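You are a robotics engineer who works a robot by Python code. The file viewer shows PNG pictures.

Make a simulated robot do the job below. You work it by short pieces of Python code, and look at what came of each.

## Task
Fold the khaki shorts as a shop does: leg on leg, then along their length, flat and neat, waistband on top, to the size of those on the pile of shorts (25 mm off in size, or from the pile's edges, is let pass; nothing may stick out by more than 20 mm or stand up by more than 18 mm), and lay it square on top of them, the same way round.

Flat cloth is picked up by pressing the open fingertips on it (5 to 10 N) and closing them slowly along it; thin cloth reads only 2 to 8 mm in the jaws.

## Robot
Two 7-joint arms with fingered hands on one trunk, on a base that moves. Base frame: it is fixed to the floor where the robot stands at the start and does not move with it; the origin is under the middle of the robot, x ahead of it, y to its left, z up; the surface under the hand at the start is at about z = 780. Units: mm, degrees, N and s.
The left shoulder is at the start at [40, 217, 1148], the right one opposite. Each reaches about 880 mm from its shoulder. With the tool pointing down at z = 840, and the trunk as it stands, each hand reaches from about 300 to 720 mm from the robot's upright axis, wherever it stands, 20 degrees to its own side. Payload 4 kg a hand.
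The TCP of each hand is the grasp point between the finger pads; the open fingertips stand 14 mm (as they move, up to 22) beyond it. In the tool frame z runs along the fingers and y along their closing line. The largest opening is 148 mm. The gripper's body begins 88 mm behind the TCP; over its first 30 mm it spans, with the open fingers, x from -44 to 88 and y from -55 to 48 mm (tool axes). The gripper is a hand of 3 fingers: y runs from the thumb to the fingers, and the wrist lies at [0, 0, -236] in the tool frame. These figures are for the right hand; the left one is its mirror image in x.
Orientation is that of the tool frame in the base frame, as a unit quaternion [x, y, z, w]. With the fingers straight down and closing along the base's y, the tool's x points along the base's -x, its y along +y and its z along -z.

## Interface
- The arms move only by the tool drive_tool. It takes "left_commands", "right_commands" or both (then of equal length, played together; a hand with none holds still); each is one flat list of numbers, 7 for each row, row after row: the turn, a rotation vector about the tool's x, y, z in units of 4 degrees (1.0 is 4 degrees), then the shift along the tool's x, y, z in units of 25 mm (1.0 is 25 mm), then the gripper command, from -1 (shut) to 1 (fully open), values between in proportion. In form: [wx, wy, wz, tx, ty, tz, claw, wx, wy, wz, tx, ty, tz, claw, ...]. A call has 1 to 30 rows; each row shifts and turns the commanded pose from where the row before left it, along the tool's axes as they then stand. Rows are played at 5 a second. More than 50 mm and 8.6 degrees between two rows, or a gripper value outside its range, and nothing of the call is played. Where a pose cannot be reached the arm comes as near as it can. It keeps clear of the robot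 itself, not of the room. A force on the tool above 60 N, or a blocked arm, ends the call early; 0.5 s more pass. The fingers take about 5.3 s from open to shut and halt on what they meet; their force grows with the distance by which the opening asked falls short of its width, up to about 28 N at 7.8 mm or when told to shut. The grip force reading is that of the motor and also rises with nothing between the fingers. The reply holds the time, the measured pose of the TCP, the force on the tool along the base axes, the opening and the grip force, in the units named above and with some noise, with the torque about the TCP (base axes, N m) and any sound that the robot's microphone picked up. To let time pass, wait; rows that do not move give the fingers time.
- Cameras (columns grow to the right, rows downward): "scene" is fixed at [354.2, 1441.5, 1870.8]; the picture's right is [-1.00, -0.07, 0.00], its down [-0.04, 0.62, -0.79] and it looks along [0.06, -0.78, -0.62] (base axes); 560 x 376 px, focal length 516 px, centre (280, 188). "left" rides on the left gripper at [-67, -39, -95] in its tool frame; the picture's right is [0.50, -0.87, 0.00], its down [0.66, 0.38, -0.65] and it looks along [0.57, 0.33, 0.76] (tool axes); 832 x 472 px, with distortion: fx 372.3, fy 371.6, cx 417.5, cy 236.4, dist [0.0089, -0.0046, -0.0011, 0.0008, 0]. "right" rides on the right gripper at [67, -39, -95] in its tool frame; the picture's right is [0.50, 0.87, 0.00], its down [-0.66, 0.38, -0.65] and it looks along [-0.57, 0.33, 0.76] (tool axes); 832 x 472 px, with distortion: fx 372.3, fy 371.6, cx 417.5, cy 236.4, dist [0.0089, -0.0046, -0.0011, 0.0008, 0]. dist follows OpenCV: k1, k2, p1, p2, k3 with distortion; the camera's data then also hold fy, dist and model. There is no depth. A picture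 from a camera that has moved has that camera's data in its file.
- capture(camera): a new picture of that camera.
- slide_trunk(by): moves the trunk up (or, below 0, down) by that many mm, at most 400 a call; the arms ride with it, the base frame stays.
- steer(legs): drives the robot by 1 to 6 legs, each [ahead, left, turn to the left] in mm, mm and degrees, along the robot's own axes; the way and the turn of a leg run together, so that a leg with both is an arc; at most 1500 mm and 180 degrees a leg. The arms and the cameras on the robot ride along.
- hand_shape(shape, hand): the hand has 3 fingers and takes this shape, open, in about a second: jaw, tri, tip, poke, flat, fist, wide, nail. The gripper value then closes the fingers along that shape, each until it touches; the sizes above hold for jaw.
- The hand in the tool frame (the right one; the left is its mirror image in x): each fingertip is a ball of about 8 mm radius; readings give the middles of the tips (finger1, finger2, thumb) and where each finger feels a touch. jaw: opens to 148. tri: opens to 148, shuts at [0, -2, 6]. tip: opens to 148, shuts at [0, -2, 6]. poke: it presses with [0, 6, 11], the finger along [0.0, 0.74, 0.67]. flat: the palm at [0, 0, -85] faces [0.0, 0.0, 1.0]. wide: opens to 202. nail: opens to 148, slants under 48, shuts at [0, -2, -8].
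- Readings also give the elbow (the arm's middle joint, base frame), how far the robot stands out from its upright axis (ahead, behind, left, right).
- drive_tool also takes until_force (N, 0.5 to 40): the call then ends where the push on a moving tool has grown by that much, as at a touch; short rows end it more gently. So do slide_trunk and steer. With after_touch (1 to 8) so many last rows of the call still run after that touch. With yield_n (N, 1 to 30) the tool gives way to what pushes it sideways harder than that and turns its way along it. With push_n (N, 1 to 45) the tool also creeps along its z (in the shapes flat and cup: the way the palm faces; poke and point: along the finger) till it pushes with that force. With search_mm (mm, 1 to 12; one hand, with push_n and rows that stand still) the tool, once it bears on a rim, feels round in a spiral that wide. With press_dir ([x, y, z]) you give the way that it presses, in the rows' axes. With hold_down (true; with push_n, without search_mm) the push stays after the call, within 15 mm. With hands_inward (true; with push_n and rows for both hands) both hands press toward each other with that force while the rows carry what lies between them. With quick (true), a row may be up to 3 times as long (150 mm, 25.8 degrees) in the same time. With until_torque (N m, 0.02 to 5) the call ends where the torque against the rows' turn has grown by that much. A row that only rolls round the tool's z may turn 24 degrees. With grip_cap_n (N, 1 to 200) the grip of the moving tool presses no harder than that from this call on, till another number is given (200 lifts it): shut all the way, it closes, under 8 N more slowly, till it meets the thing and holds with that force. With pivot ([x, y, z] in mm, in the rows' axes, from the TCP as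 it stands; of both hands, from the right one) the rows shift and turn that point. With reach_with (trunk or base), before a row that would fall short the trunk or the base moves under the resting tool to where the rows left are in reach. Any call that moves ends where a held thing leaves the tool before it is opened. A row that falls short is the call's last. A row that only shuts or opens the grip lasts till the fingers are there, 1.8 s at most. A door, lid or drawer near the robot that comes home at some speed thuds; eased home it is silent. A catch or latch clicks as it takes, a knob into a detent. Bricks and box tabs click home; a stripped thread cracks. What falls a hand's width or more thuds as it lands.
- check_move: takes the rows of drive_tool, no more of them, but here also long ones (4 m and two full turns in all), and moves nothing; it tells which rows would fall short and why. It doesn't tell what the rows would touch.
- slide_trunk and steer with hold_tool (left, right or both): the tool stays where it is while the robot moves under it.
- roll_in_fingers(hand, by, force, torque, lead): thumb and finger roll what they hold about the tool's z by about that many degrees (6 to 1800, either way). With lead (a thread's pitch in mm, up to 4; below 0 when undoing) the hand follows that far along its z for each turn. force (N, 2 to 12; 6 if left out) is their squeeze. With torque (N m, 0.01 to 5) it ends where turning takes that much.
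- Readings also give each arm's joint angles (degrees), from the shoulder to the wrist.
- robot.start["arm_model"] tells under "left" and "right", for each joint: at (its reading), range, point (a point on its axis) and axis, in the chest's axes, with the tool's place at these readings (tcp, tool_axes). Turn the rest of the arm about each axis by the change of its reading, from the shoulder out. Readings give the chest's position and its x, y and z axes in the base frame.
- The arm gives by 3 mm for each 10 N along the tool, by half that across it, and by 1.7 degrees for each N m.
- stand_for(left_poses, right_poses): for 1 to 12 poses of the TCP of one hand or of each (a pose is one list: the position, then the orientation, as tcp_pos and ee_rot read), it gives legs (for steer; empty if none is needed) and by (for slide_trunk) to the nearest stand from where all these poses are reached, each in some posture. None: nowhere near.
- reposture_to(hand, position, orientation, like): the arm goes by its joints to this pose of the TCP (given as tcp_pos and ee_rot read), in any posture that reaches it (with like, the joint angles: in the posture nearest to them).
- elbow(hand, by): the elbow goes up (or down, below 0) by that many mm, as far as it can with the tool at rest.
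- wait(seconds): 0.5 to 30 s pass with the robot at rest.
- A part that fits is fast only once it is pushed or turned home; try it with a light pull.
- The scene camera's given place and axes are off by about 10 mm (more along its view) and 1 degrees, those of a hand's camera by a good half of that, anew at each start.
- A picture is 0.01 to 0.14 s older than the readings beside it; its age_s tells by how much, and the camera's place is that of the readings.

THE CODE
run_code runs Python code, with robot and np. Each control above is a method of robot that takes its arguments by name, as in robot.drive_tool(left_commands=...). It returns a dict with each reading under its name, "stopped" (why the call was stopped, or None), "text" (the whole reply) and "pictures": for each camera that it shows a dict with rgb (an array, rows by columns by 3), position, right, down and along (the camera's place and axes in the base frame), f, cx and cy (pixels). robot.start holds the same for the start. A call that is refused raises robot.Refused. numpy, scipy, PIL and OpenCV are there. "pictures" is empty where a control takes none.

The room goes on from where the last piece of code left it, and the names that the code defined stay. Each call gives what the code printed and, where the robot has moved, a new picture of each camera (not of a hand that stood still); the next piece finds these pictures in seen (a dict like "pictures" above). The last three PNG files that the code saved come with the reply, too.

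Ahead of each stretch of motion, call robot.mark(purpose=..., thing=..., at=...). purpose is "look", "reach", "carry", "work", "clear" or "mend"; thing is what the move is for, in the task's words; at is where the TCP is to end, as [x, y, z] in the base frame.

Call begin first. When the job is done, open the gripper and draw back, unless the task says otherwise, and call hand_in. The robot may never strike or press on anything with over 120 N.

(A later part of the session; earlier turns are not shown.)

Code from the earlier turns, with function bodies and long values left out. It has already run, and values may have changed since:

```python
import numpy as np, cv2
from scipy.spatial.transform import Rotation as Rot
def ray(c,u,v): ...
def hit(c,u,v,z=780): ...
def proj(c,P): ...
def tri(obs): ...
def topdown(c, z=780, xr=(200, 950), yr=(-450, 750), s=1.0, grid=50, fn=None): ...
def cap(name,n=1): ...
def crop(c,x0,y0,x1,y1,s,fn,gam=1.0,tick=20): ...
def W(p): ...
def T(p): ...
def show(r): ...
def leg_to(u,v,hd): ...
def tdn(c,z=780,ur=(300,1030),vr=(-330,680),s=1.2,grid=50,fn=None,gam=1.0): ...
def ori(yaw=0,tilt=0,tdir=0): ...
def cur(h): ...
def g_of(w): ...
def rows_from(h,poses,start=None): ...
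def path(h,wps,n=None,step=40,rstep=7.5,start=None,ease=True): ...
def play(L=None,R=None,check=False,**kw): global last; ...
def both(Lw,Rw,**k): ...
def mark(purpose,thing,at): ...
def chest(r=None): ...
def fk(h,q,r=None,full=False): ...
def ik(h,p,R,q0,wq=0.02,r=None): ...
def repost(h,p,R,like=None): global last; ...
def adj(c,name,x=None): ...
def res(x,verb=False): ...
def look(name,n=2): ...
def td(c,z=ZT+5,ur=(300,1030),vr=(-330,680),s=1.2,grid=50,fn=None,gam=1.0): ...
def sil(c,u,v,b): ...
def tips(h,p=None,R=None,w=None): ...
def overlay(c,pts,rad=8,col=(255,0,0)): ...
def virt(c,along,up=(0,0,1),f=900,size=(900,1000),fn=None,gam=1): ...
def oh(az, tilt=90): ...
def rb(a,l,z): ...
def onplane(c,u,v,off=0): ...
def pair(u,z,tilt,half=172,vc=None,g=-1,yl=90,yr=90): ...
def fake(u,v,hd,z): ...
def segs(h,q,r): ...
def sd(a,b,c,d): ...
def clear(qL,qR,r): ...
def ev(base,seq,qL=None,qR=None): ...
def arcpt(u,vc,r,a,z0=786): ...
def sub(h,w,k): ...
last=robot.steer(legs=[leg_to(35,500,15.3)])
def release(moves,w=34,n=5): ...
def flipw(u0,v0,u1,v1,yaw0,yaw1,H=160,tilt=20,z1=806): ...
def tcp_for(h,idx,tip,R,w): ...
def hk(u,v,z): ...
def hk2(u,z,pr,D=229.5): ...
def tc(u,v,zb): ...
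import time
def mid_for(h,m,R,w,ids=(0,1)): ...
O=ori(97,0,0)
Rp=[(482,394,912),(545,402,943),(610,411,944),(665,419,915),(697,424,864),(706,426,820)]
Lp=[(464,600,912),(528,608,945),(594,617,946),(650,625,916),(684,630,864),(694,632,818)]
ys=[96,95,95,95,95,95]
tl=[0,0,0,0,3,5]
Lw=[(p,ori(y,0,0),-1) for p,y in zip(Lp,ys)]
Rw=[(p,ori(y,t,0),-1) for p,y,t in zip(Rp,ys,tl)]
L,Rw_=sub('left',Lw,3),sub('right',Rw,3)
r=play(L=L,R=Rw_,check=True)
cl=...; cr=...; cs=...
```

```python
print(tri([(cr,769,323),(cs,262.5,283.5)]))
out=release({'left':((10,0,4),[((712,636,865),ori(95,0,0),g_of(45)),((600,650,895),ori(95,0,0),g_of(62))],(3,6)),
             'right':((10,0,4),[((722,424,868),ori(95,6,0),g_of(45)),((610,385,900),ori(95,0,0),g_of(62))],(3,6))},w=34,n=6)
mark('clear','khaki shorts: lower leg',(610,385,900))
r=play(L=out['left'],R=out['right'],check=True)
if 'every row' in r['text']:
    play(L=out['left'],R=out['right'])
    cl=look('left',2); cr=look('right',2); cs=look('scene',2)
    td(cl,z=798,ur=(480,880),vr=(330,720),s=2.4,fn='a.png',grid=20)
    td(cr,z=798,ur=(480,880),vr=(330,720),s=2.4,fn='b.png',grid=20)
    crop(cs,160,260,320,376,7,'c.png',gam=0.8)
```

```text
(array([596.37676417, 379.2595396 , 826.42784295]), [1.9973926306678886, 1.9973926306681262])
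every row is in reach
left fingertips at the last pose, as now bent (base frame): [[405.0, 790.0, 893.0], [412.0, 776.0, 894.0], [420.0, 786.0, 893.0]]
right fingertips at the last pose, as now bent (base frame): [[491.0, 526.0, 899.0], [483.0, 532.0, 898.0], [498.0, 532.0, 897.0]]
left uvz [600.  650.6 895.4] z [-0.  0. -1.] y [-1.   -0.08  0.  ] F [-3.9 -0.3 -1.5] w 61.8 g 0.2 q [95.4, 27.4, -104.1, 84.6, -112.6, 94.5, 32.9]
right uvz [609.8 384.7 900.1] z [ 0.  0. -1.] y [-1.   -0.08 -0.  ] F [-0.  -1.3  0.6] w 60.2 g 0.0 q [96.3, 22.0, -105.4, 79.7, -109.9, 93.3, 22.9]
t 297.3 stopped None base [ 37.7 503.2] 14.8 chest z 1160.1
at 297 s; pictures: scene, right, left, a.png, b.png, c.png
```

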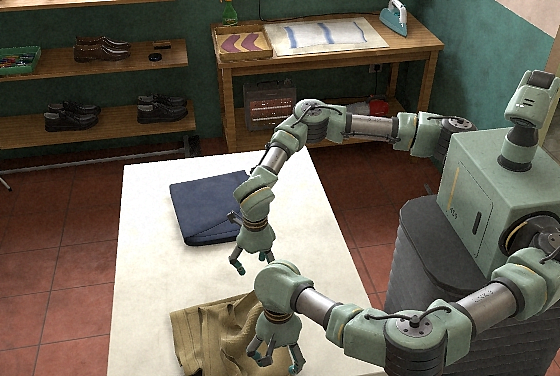

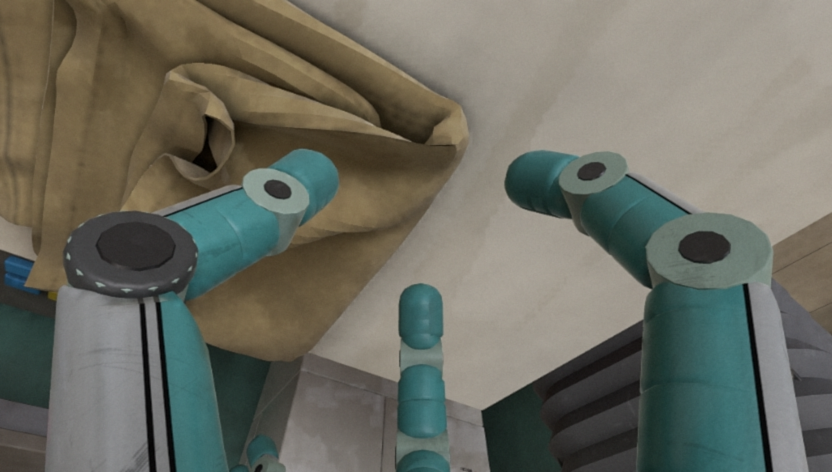

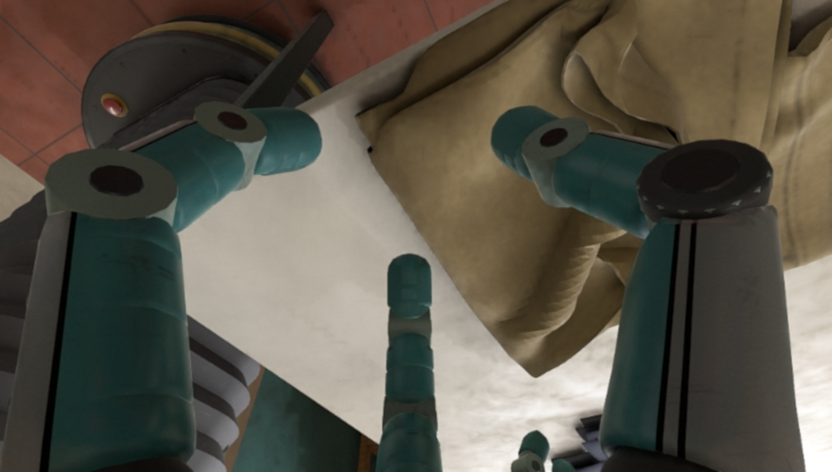

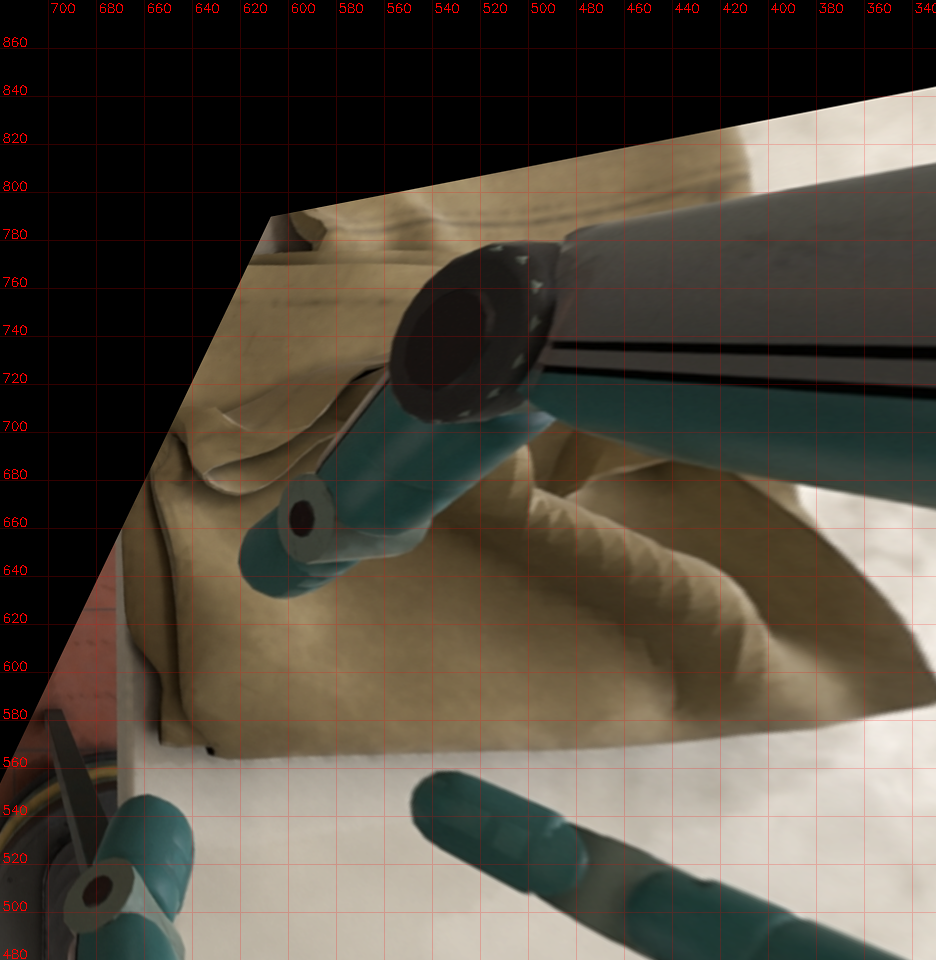

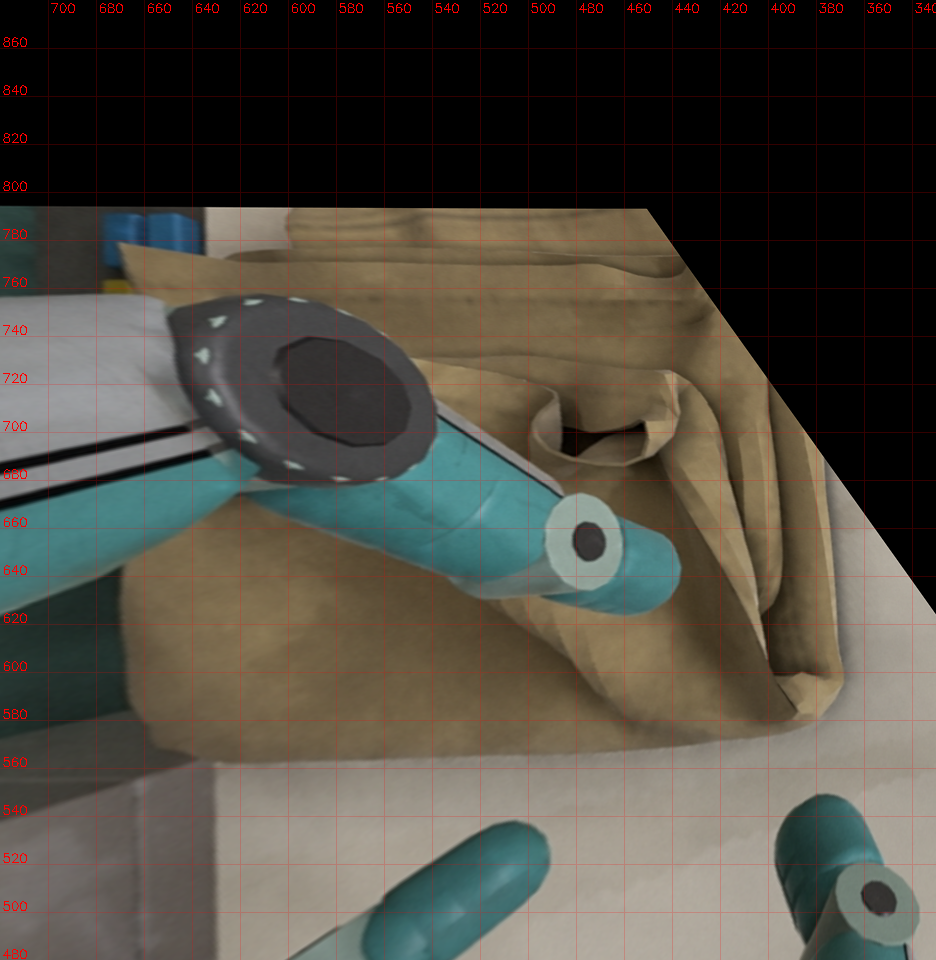

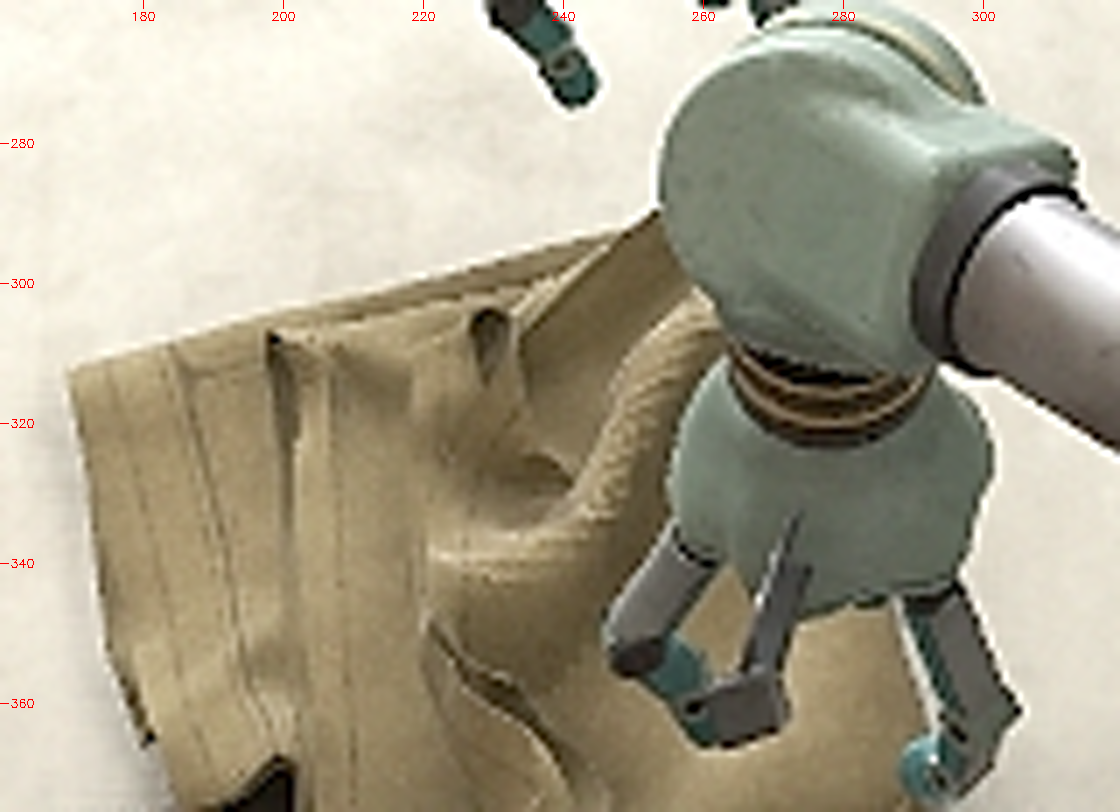

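```python
crop(cr,340,70,520,220,6,'a.png',gam=0.75,tick=20)
crop(cl,330,60,480,200,7,'b.png',gam=0.7,tick=20)
print(tri([(cr,455,146),(cl,535,377)]))
for z in (781,790,798):
    print(z,'inner corner',hit(cl,358,115,z).round(),'outer',hit(cl,370,151,z).round(),'fold mid',hit(cl,430,250,z).round(),hit(cr,380,270,z).round(),hit(cr,440,190,z).round(),hit(cr,462,103,z).round())
```

```text
(array([594.58192909, 379.24833961, 824.45356623]), [1.085894841926177, 1.0858948419261816])
781 inner corner [566. 647. 781.] outer [561. 624. 781.] fold mid [560. 529. 781.] [557. 514. 781.] [564. 425. 781.] [590. 371. 781.]
790 inner corner [569. 650. 790.] outer [564. 628. 790.] fold mid [563. 537. 790.] [561. 506. 790.] [568. 421. 790.] [593. 369. 790.]
798 inner corner [572. 653. 798.] outer [567. 631. 798.] fold mid [566. 544. 798.] [565. 499. 798.] [572. 417. 798.] [596. 367. 798.]
at 297 s; pictures: a.png, b.png
```

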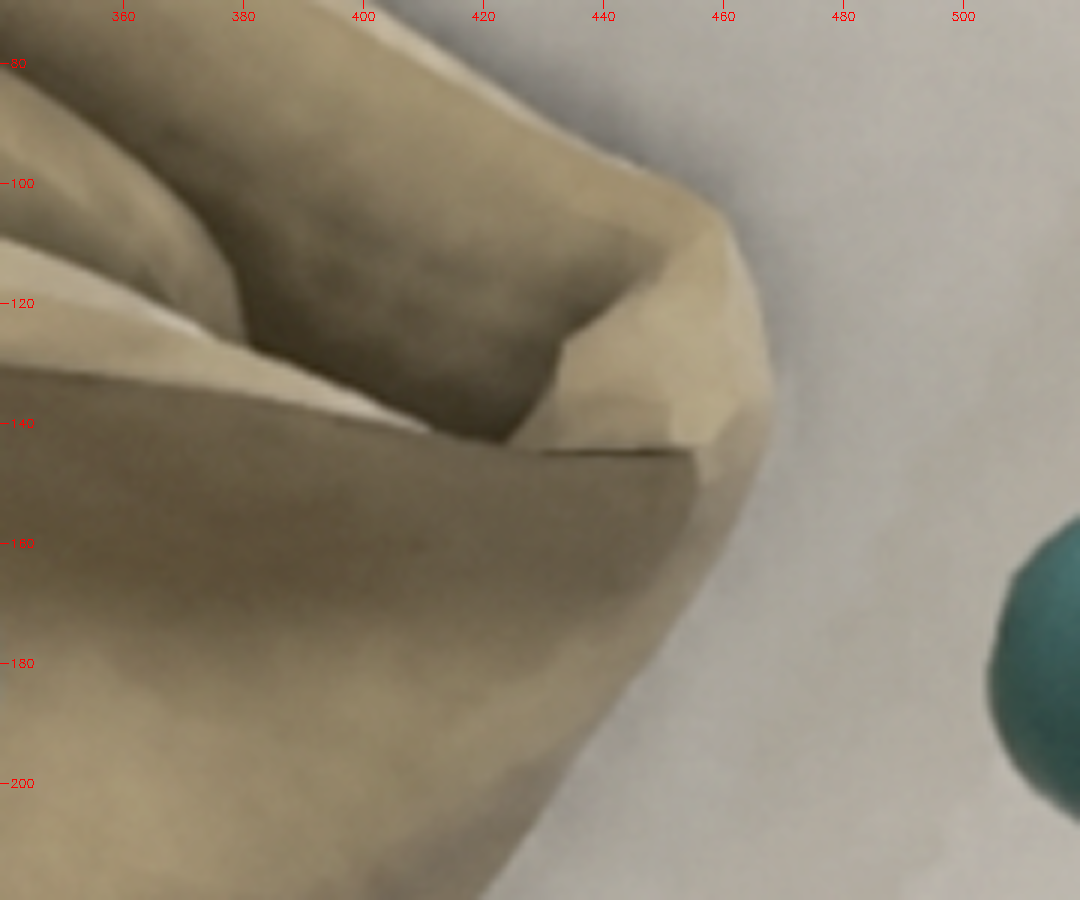

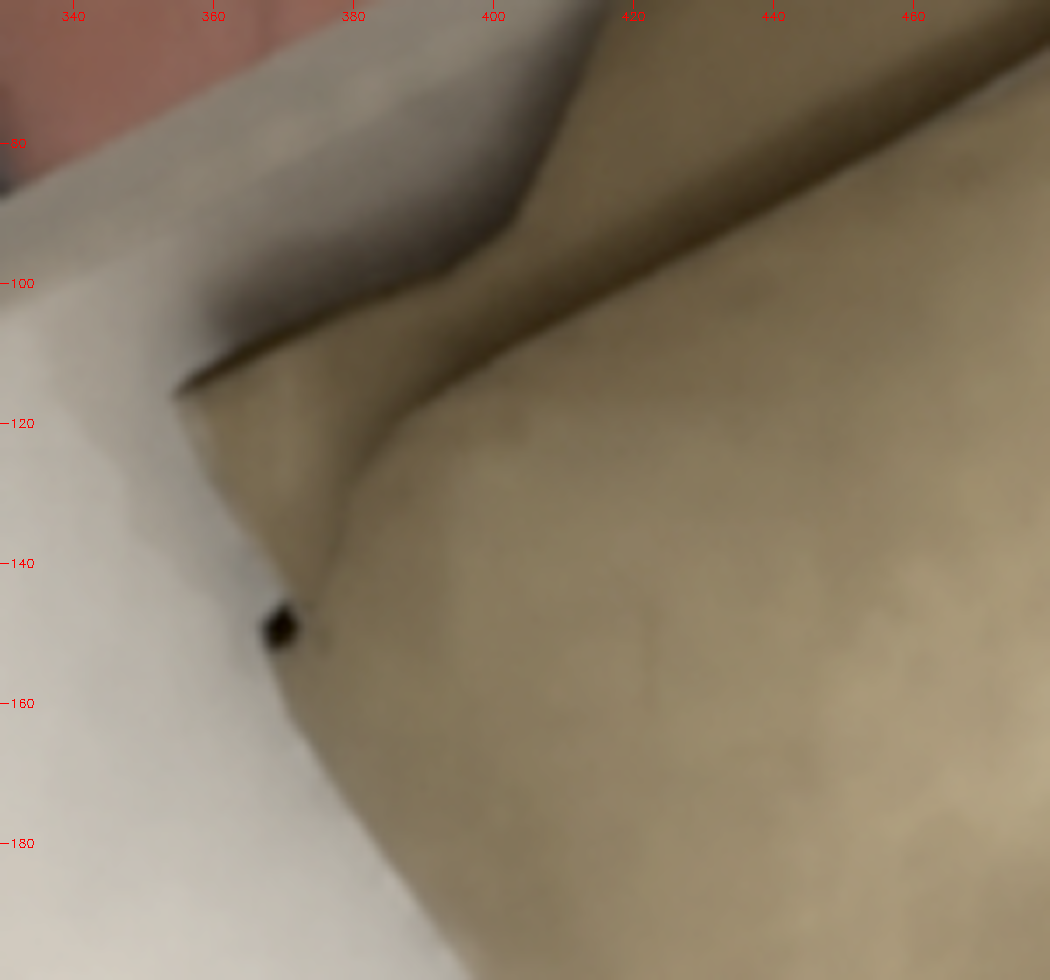

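```python
OL=ori(93,15,3); OR=ori(98,14,8)
wL,wR=54,58
mL=np.array([549,612,790.5]); mR=np.array([556,393,790.5])
pL=mid_for('left',mL,OL,wL); pR=mid_for('right',mR,OR,wR)
print(tips('left',pL,OL,wL).round(),tips('right',pR,OR,wR).round())
L,Rw=both([(pL+[-4,4,42],OL,g_of(wL)),(pL,OL,g_of(wL))],[(pR+[-4,0,50],OR,g_of(wR)),(pR,OR,g_of(wR))],step=16)
mark('reach','khaki shorts: both ends of the fold',pR)
r=play(L=L,R=Rw,check=True)
if 'every row' in r['text']:
    play(L=L,R=Rw)
    print(tips('left').round(),tips('right').round())
```

```text
[[547. 642. 790.]
 [551. 582. 790.]
 [599. 615. 804.]] [[552. 424. 790.]
 [560. 362. 790.]
 [608. 400. 804.]]
every row is in reach
left fingertips at the last pose, as now bent (base frame): [[361.0, 763.0, 790.0], [381.0, 701.0, 790.0], [424.0, 749.0, 805.0]]
right fingertips at the last pose, as now bent (base frame): [[447.0, 492.0, 791.0], [421.0, 553.0, 790.0], [486.0, 545.0, 804.0]]
left uvz [564.2 611.7 800.5] z [ 0.26  0.01 -0.97] y [-0.96 -0.05 -0.26] F [-3.2  0.8 -2.1] w 53.2 g 0.1 q [84.9, 27.3, -107.5, 103.4, -139.5, 83.2, 63.2]
right uvz [571.  394.8 800.9] z [ 0.24  0.03 -0.97] y [-0.96 -0.14 -0.24] F [-0.4 -0.6  1.1] w 57.2 g 0.1 q [85.7, 27.4, -108.0, 100.7, -134.4, 78.3, 49.8]
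t 299.7 stopped None base [ 37.7 503.2] 14.8 chest z 1160.1
[[548. 642. 791.]
 [550. 581. 791.]
 [600. 614. 803.]] [[560. 361. 791.]
 [551. 424. 791.]
 [608. 400. 804.]]
at 300 s; pictures: scene, right, left
```

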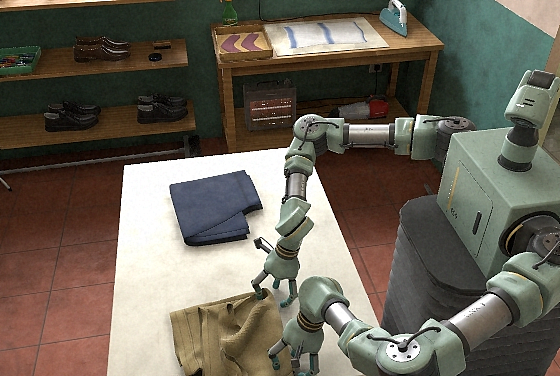

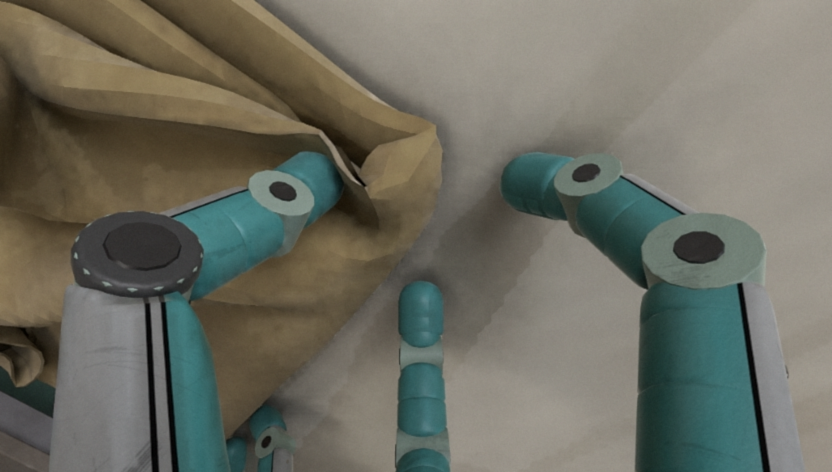

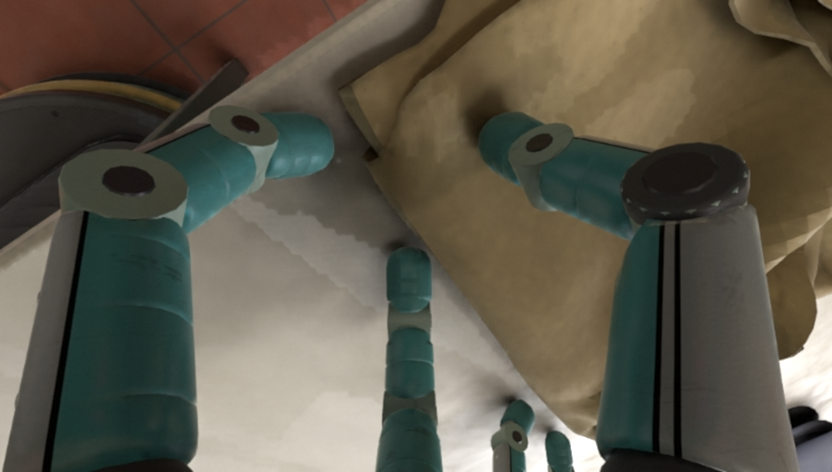

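```python
def scoop(h,yaw,tdir,w0,th,n=14):
    out=[]
    def pose(w,z):
        span=1.5*(8+w/2*0.98); t=min(22,np.degrees(np.arcsin(min(1,10.5/span))))
        R=ori(yaw,t,tdir); return tcp_for(h,2,(th[0],th[1],z),R,max(w,10)),R
    p,R=pose(w0,800); out+=[(p,R,g_of(w0))]*3
    for w in np.linspace(w0,0,n+1)[1:]:
        p,R=pose(max(w,12),800); out.append((p,R,g_of(w)))
    return out+[out[-1]]*2
L=scoop('left',93,3,wL,(600,614)); Rw=scoop('right',98,8,wR,(608,400))
mark('work','khaki shorts: pinch the fold',Rw[-1][0])
r=play(L=L,R=Rw,check=True)
if 'every row' in r['text']:
    play(L=L,R=Rw,push_n=5)
    print(tips('left').round(),tips('right').round()); print(last['left_fingertips'],last['right_fingertips'])
```

```text
every row is in reach
left fingertips at the last pose, as now bent (base frame): [[384.0, 769.0, 788.0], [402.0, 711.0, 788.0], [440.0, 755.0, 808.0]]
right fingertips at the last pose, as now bent (base frame): [[469.0, 503.0, 788.0], [445.0, 562.0, 788.0], [504.0, 552.0, 808.0]]
left uvz [586.5 612.5 796. ] z [ 0.38  0.02 -0.93] y [-0.92 -0.05 -0.38] F [-5.2 -2.3  3.6] w 23.2 g 28.5 q [83.7, 26.9, -108.7, 103.2, -148.3, 81.9, 67.5]
right uvz [594.7 398.5 796.6] z [ 0.37  0.06 -0.93] y [-0.92 -0.13 -0.37] F [-1.7  0.3  3.6] w 22.7 g 28.1 q [83.5, 27.8, -107.8, 100.9, -143.6, 74.9, 55.1]
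t 305.0 stopped None base [ 37.7 503.2] 14.8 chest z 1160.1
[[583. 622. 792.]
 [582. 602. 792.]
 [603. 614. 799.]] [[593. 389. 794.]
 [590. 407. 793.]
 [610. 400. 798.]]
[[-9.2, 4.1, 2.4], [9.9, 6.2, 2.0], [-0.2, -15.9, 3.6]] [[9.2, 4.1, 1.6], [-9.3, 4.3, 2.3], [0.2, -14.9, 4.3]]
at 305 s; pictures: scene, right, left
```

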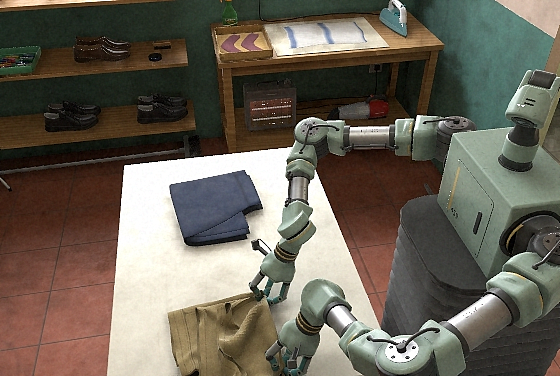

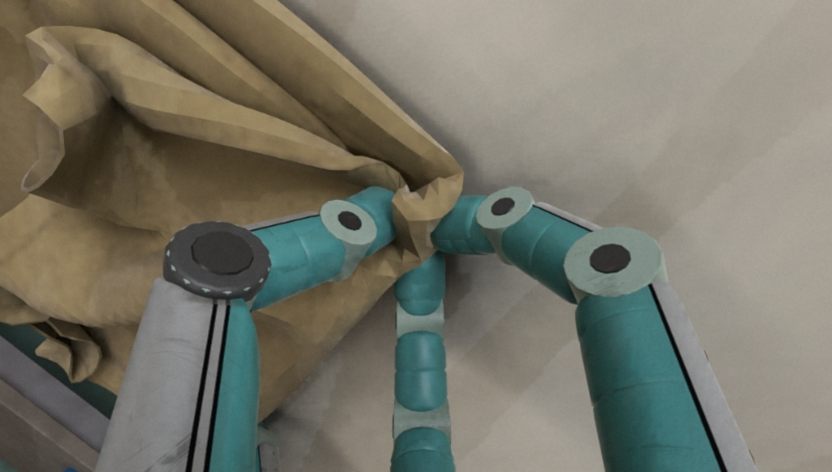

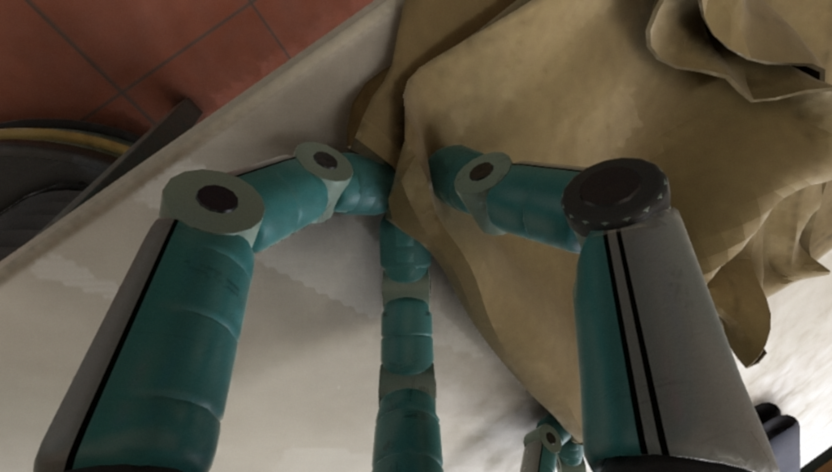

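```python
mark('carry','khaki shorts',(606,397,865))
L,Rw=both([((598,615,865),ori(93,12,3),-1)],[((606,397,865),ori(96,12,6),-1)],step=14)
play(L=L,R=Rw)
cl=look('left',2); cr=look('right',2); cs=look('scene',2)
crop(cs,160,260,320,376,7,'c.png',gam=0.8)
crop(cl,250,0,650,300,3,'b.png',gam=0.7,tick=50)
```

```text
left uvz [598.5 614.7 861.9] z [ 0.21  0.01 -0.98] y [-0.98 -0.05 -0.21] F [-3.2 -3.2 -3.8] w 22.7 g 28.3 q [91.3, 26.4, -104.1, 95.8, -127.8, 86.9, 50.6]
right uvz [605.8 398.1 863.4] z [ 0.21  0.02 -0.98] y [-0.97 -0.1  -0.21] F [-0.2  3.  -0.8] w 22.1 g 27.8 q [91.8, 25.3, -104.6, 93.3, -124.6, 83.5, 40.8]
t 306.8 stopped None base [ 37.7 503.2] 14.8 chest z 1159.9
at 307 s; pictures: scene, right, left, c.png, b.png
```

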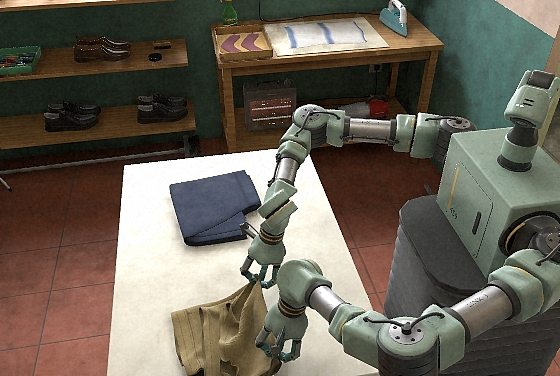

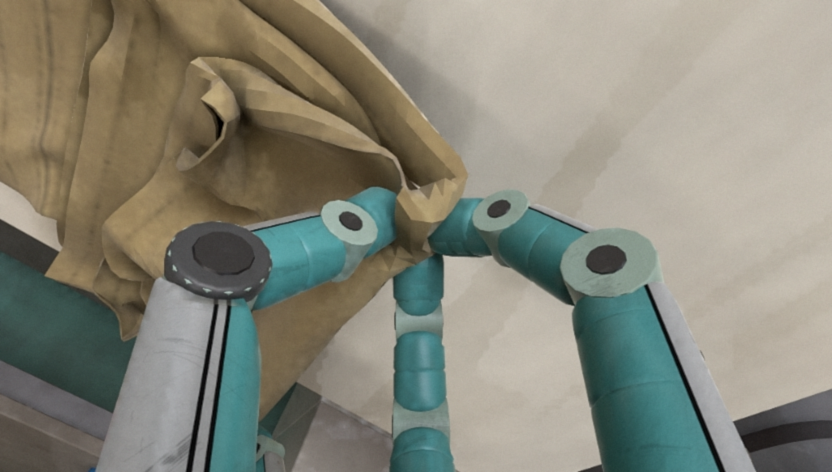

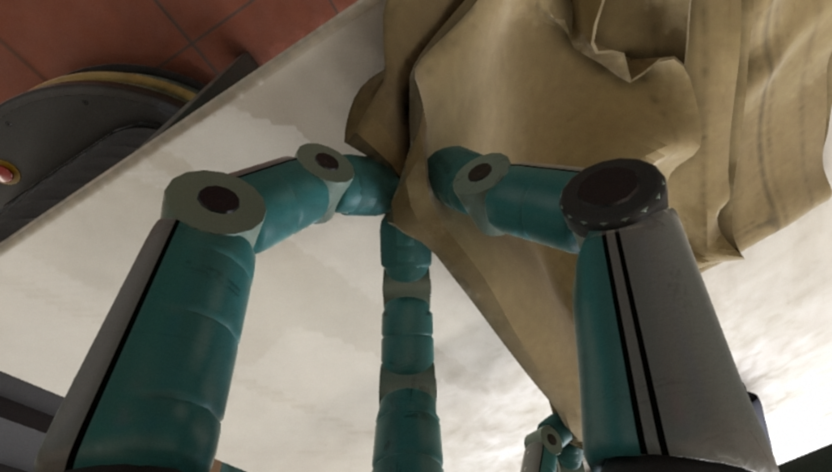

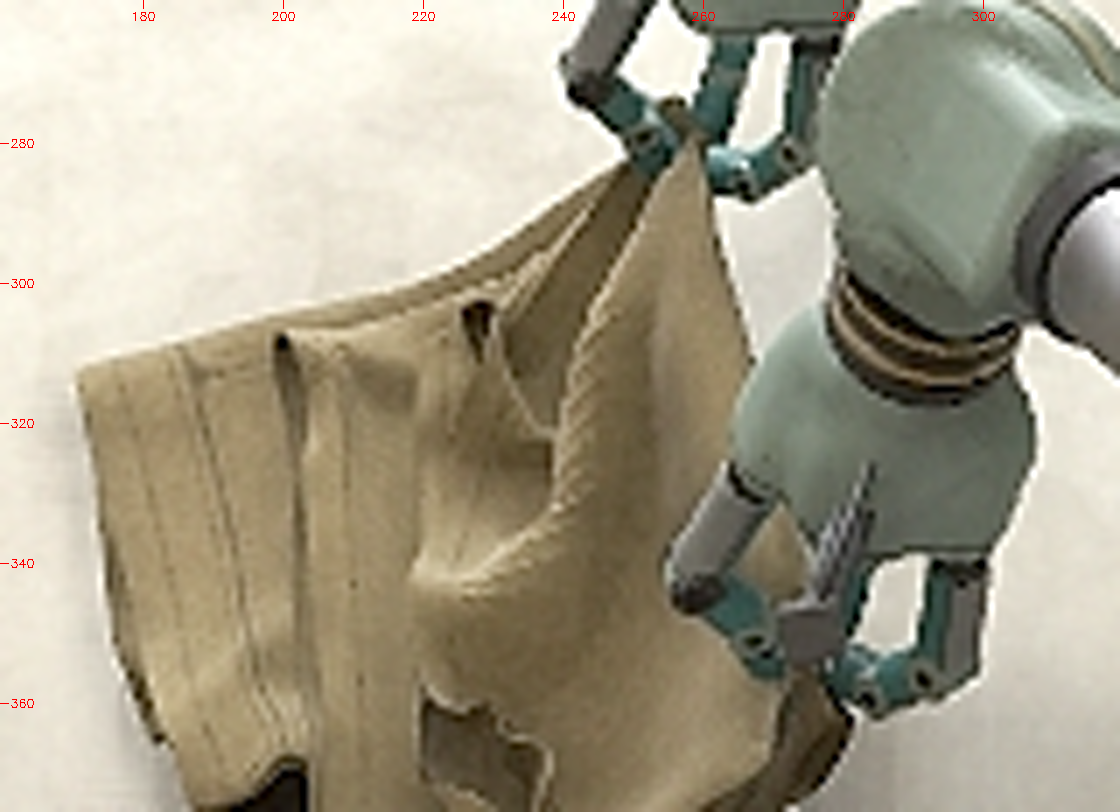

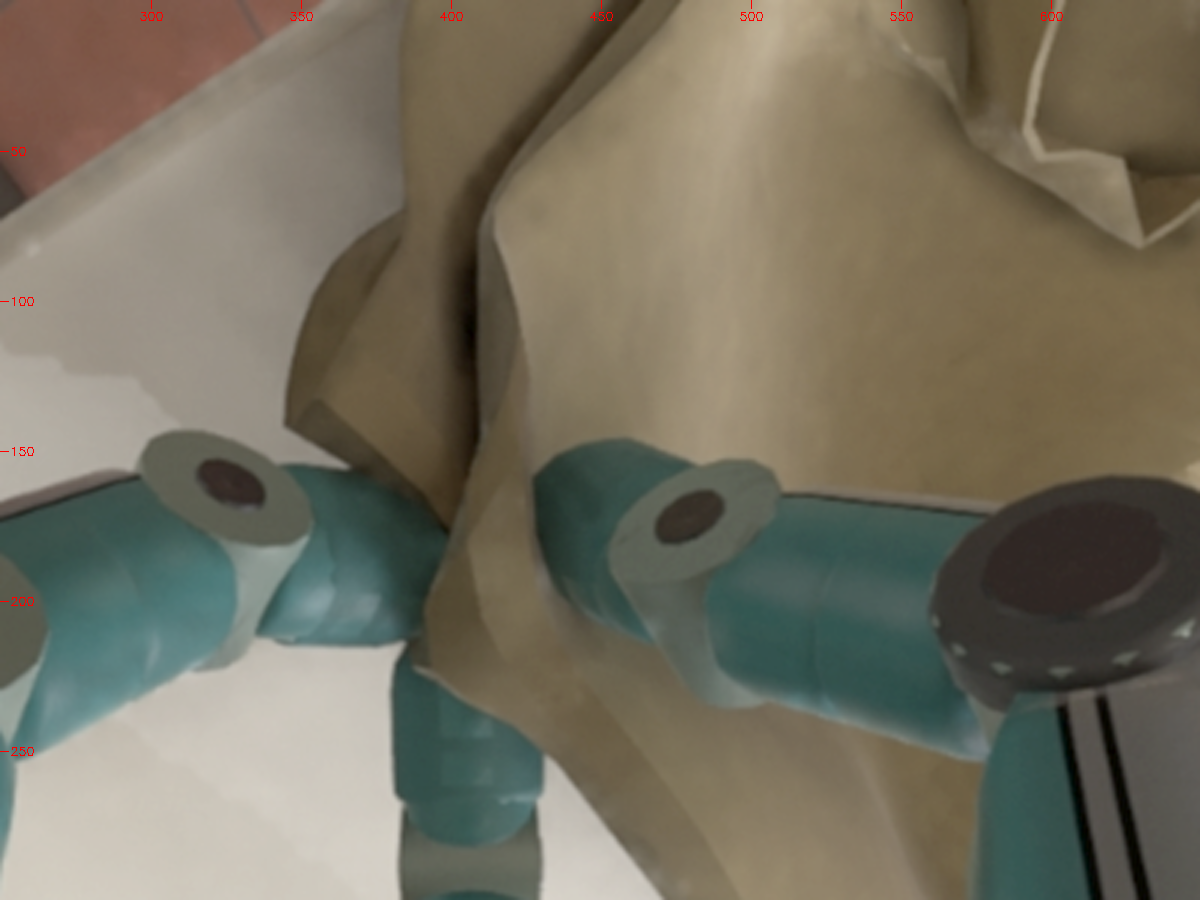

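```python
mark('carry','khaki shorts',(610,398,1115))
L,Rw=both([((630,613,990),ori(92,5,2),-1),((622,613,1070),ori(92,5,2),-1),((602,613,1115),ori(92,5,2),-1)],
          [((638,398,990),ori(95,5,4),-1),((630,398,1070),ori(95,5,4),-1),((610,398,1115),ori(95,5,4),-1)],step=22)
r=play(L=L,R=Rw,check=True)
if 'every row' in r['text']:
    play(L=L,R=Rw)
    cl=look('left',2); cr=look('right',2); cs=look('scene',2)
    crop(cs,170,200,350,376,6,'c.png',gam=0.8)
```

```text
every row is in reach
left fingertips at the last pose, as now bent (base frame): [[416.0, 756.0, 1113.0], [420.0, 738.0, 1113.0], [438.0, 754.0, 1113.0]]
right fingertips at the last pose, as now bent (base frame): [[485.0, 533.0, 1113.0], [479.0, 550.0, 1112.0], [501.0, 547.0, 1113.0]]
left uvz [ 603.4  613.7 1115.4] z [ 0.09  0.   -1.  ] y [-1.   -0.04 -0.09] F [-3.1 -2.6 -3.9] w 22.4 g 27.6 q [117.6, 21.2, -101.6, 77.4, -105.8, 112.1, 20.4]
right uvz [ 609.8  397.9 1114.7] z [ 0.09  0.01 -1.  ] y [-0.99 -0.09 -0.09] F [-0.4  2.  -1.3] w 21.9 g 27.7 q [117.7, 19.4, -102.8, 74.7, -103.8, 110.2, 11.7]
t 310.1 stopped None base [ 37.7 503.2] 14.8 chest z 1159.9
at 311 s; pictures: scene, right, left, c.png
```

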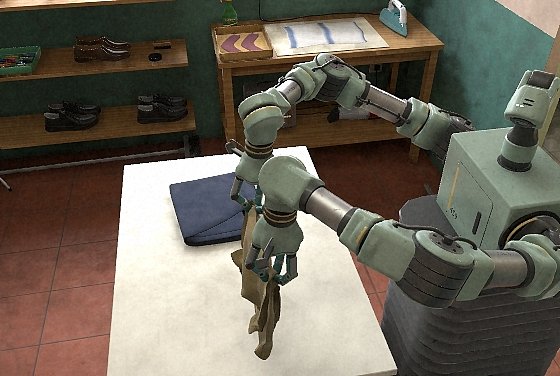

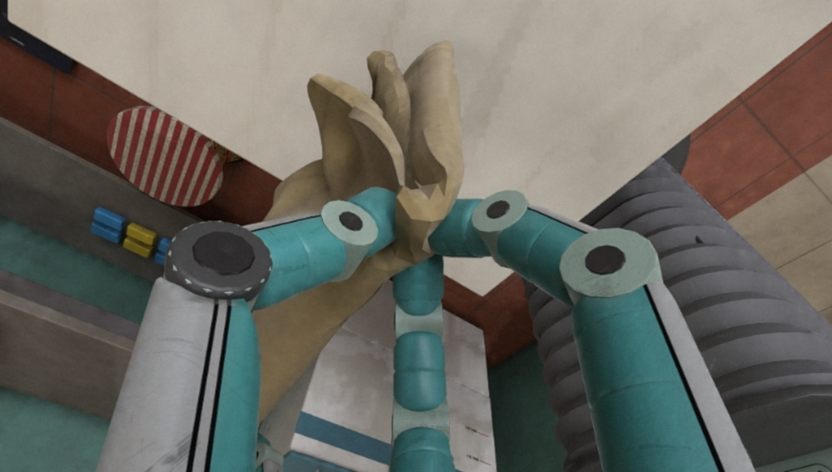

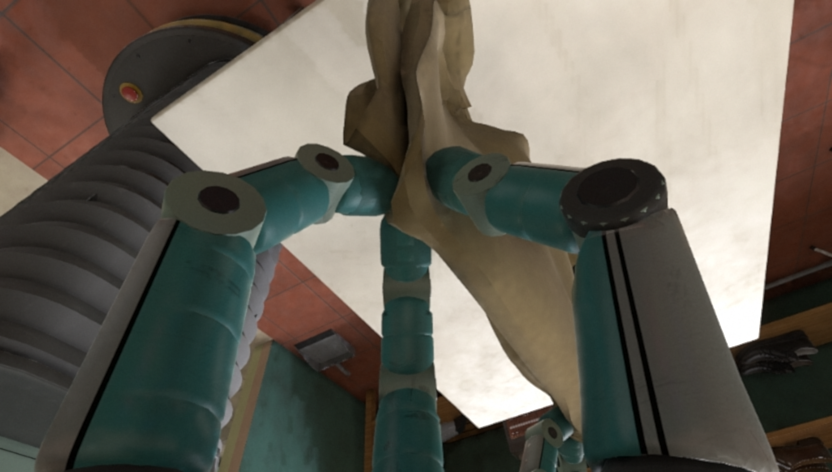

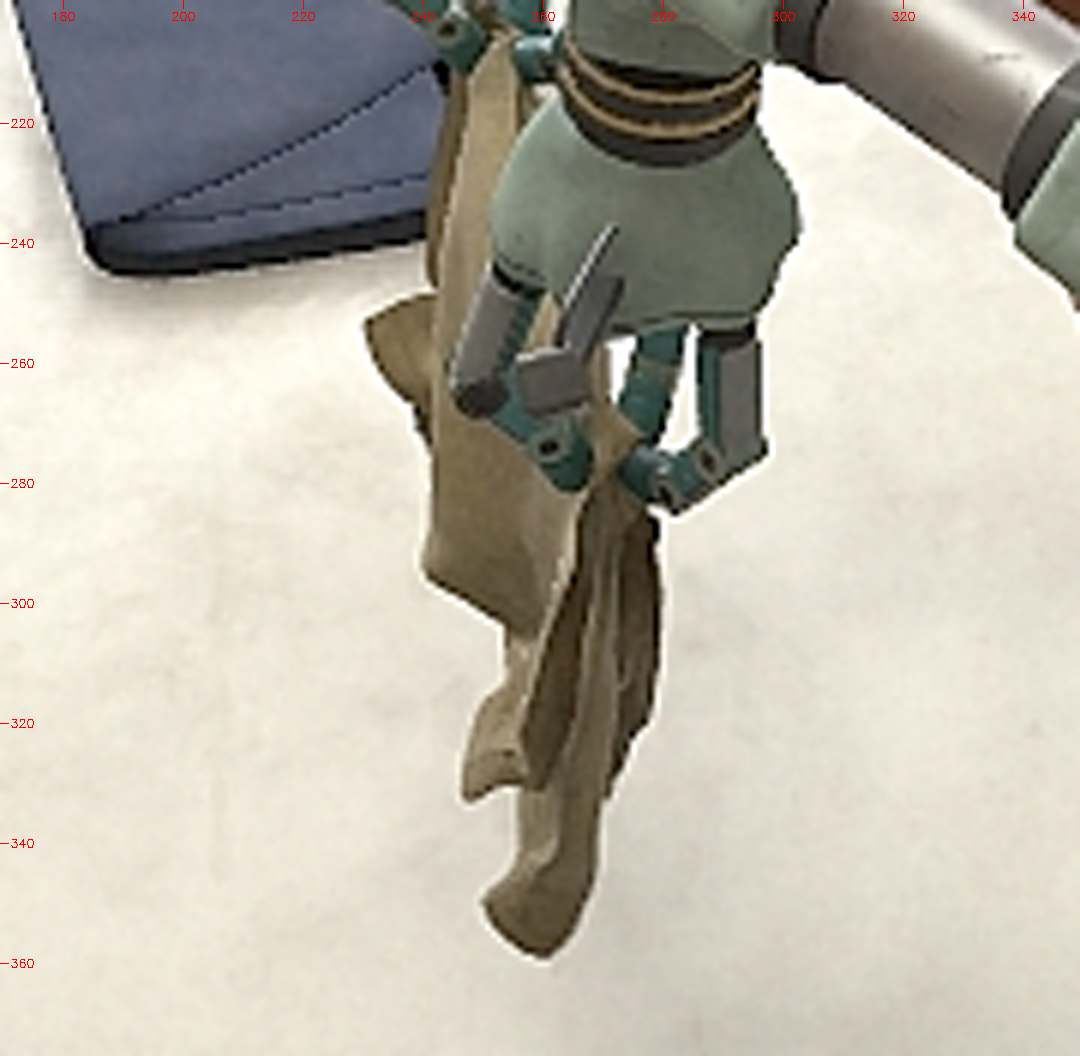

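```python
crop(cr,230,20,500,260,4.4,'a.png',gam=0.7,tick=20)
crop(cl,320,0,620,260,4,'b.png',gam=0.7,tick=20)
print(last['stands out'], last['trunk travel left (down, up)'])
for nm,a,b in [('outer leg inner corner',(cr,315,75),(cs,230.5,253)),('flute',(cl,527,140),(cs,240.5,295)),('flute r',(cr,275,190),(cs,240.5,295)),('outer leg inner corner L',(cl,575,255),(cs,230.5,253))]:
    print(nm,tri([a,b]))
for z in (850,860,870): print(z,hit(cr,447,43,z).round(),hit(cs,260,358,z).round(),hit(cs,250,350,z).round())
for z in (900,920,940): print(z,hit(cr,380,53,z).round(),hit(cr,315,75,z).round(),hit(cs,247,332,z).round(),hit(cs,260,330,z).round())
```

```text
[630.0, 280.0, 400.0, 380.0] [-331.0, 174.0]
outer leg inner corner (array([676.60001883, 422.36230091, 996.31327612]), [0.24764642257584513, 0.24764642257564434])
flute (array([667.62125383, 523.44880295, 960.84496654]), [1.0513531232919036, 1.0513531232919646])
flute r (array([666.88720326, 530.54229943, 968.01304201]), [0.3848933517137041, 0.38489335171355027])
outer leg inner corner L (array([674.30327914, 382.3398026 , 958.54503014]), [1.8060184545802862, 1.8060184545802964])
850 [611. 387. 850.] [640. 621. 850.] [659. 596. 850.]
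860 [612. 385. 860.] [640. 628. 860.] [660. 603. 860.]
870 [613. 384. 870.] [641. 634. 870.] [660. 610. 870.]
900 [654. 416. 900.] [687. 462. 900.] [662. 582. 900.] [632. 582. 900.]
920 [654. 411. 920.] [685. 453. 920.] [663. 597. 920.] [634. 597. 920.]
940 [654. 406. 940.] [683. 445. 940.] [664. 612. 940.] [636. 612. 940.]
at 311 s; pictures: a.png, b.png
```

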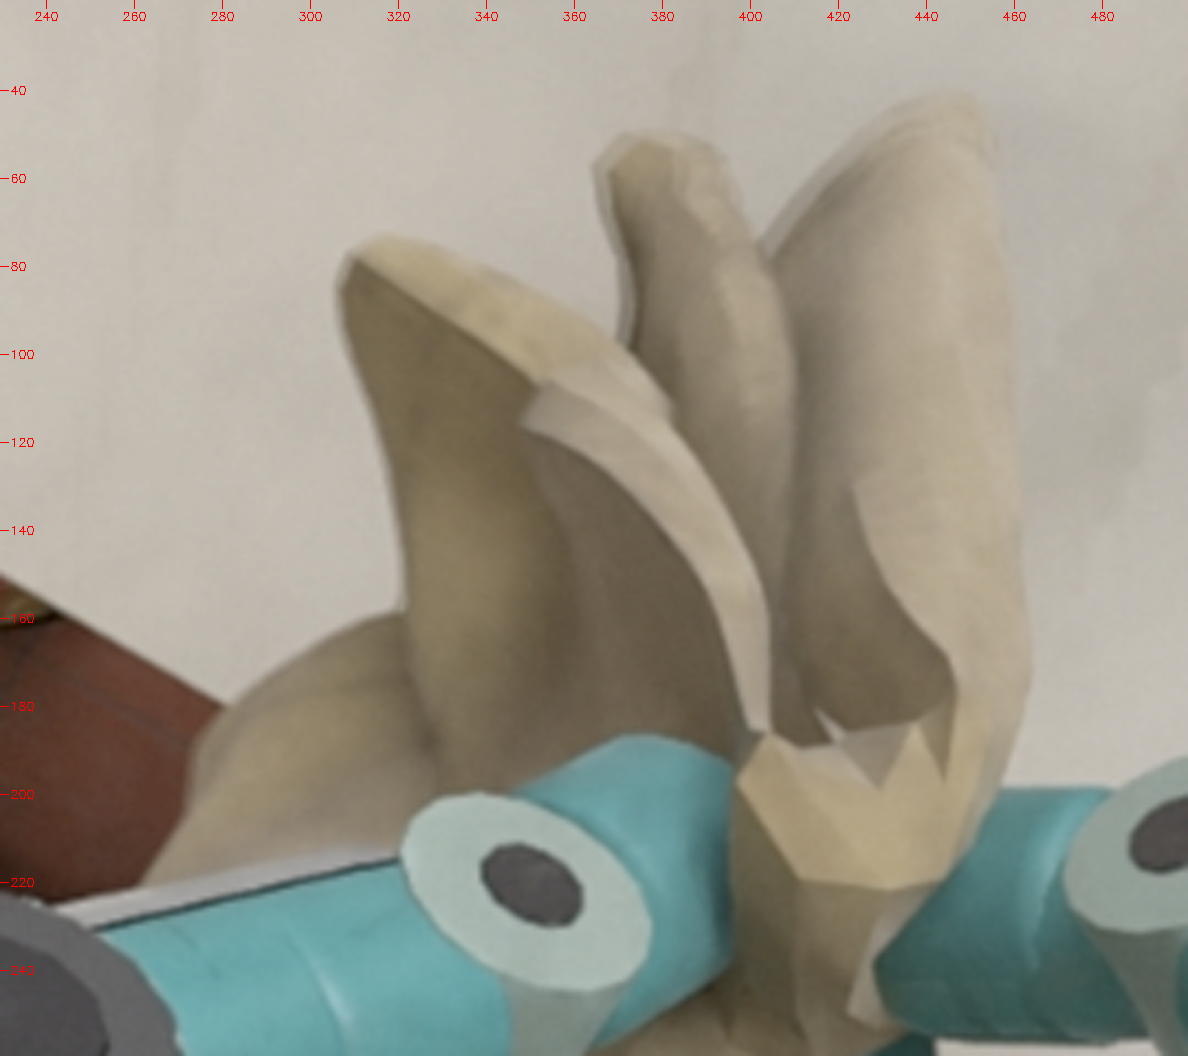

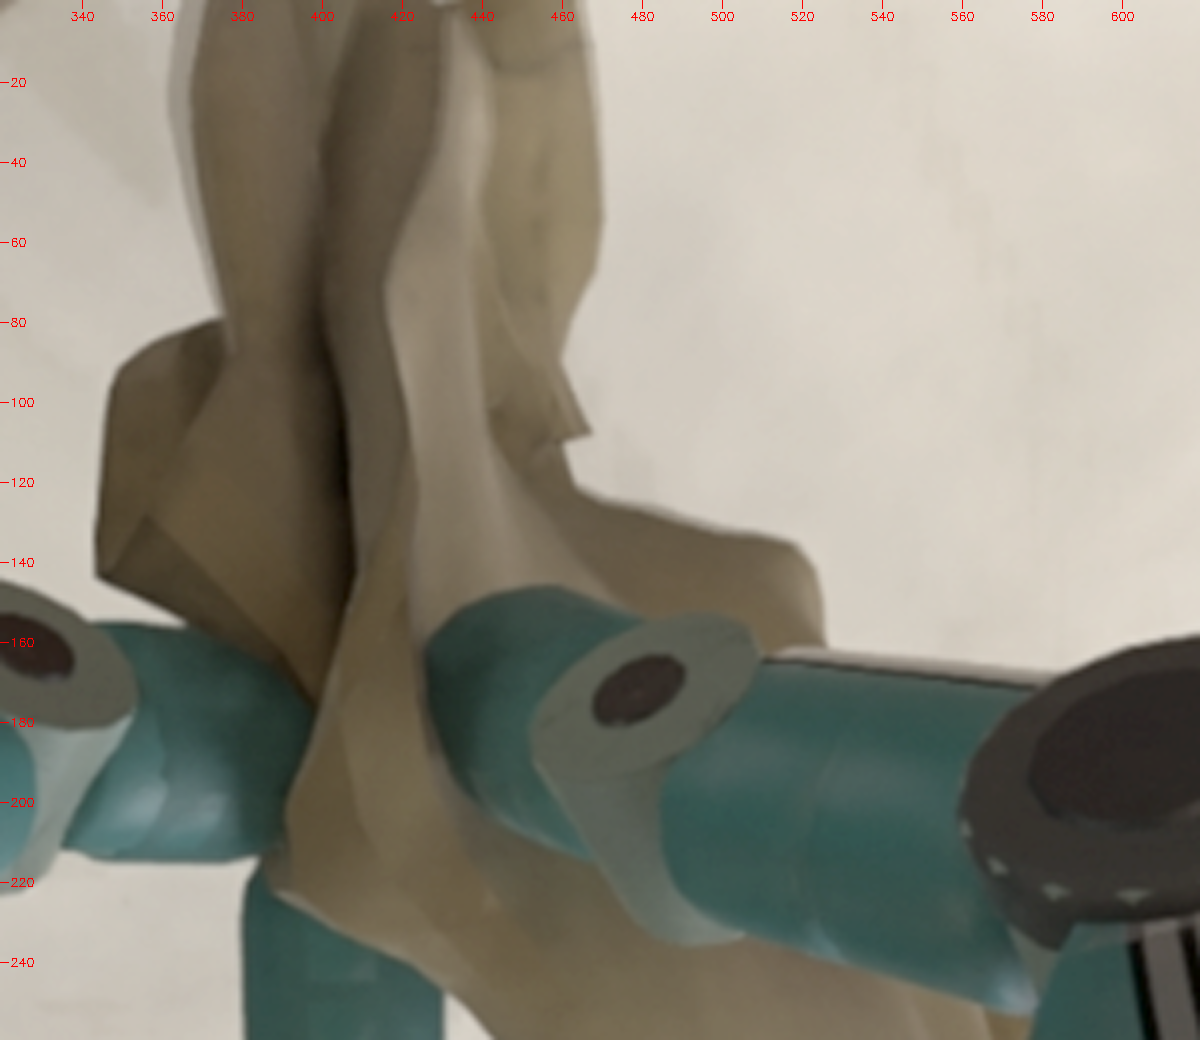

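```python
def hold(c,ang,z,sep=215,tilt=0,sp=0,yl=92,yr=95):
    """poses of both hands about centre c; ang: turn of the packet (CCW); sp: outward lean of the fingertips"""
    Rz=Rot.from_euler('z',ang,degrees=True); d=Rz.apply([-3.5,sep/2,0]); c=np.array([c[0],c[1],z])
    Ol=Rz*Rot.from_euler('x',sp,degrees=True)*ori(yl,tilt,2); Or=Rz*Rot.from_euler('x',-sp,degrees=True)*ori(yr,tilt,4)
    return (c+d,Ol,-1),(c-d,Or,-1)
def hseq(lst):
    a=[hold(*x) if isinstance(x,tuple) else hold(**x) for x in lst]; return [x[0] for x in a],[x[1] for x in a]
n=9
L,Rw=hseq([dict(c=(606-66*s,506-56*s),ang=38*s,z=1115,tilt=5*(1-s)) for s in (1-np.cos(np.linspace(0,np.pi,n+1)[1:]))/2])
mark('look','khaki shorts: how the legs hang',Rw[-1][0])
r=play(L=L,R=Rw,check=True)
if 'every row' in r['text']:
    play(L=L,R=Rw)
    time.sleep(1.5)
    cs=look('scene',3); cl=look('left',2); cr=look('right',2)
    crop(cs,200,180,370,360,6,'c.png',gam=0.8)
```

```text
every row is in reach
left fingertips at the last pose, as now bent (base frame): [[307.0, 637.0, 1113.0], [321.0, 625.0, 1113.0], [325.0, 649.0, 1111.0]]
right fingertips at the last pose, as now bent (base frame): [[497.0, 505.0, 1114.0], [483.0, 514.0, 1113.0], [501.0, 525.0, 1112.0]]
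left uvz [ 470.7  532.3 1114.8] z [-0.01  0.   -1.  ] y [-0.77 -0.64  0.  ] F [-2.1 -2.1 -3.7] w 22.1 g 28.2 q [116.0, 17.8, -89.2, 98.6, -103.1, 116.5, 83.4]
right uvz [ 609.1  367.4 1115.3] z [-0.   -0.01 -1.  ] y [-0.73 -0.68  0.01] F [-1.5  0.6 -0.3] w 21.6 g 28.2 q [119.3, 19.6, -108.3, 69.2, -99.6, 114.0, -35.1]
t 313.4 stopped None base [ 37.7 503.2] 14.8 chest z 1160.0
at 314 s; pictures: scene, right, left, c.png
```

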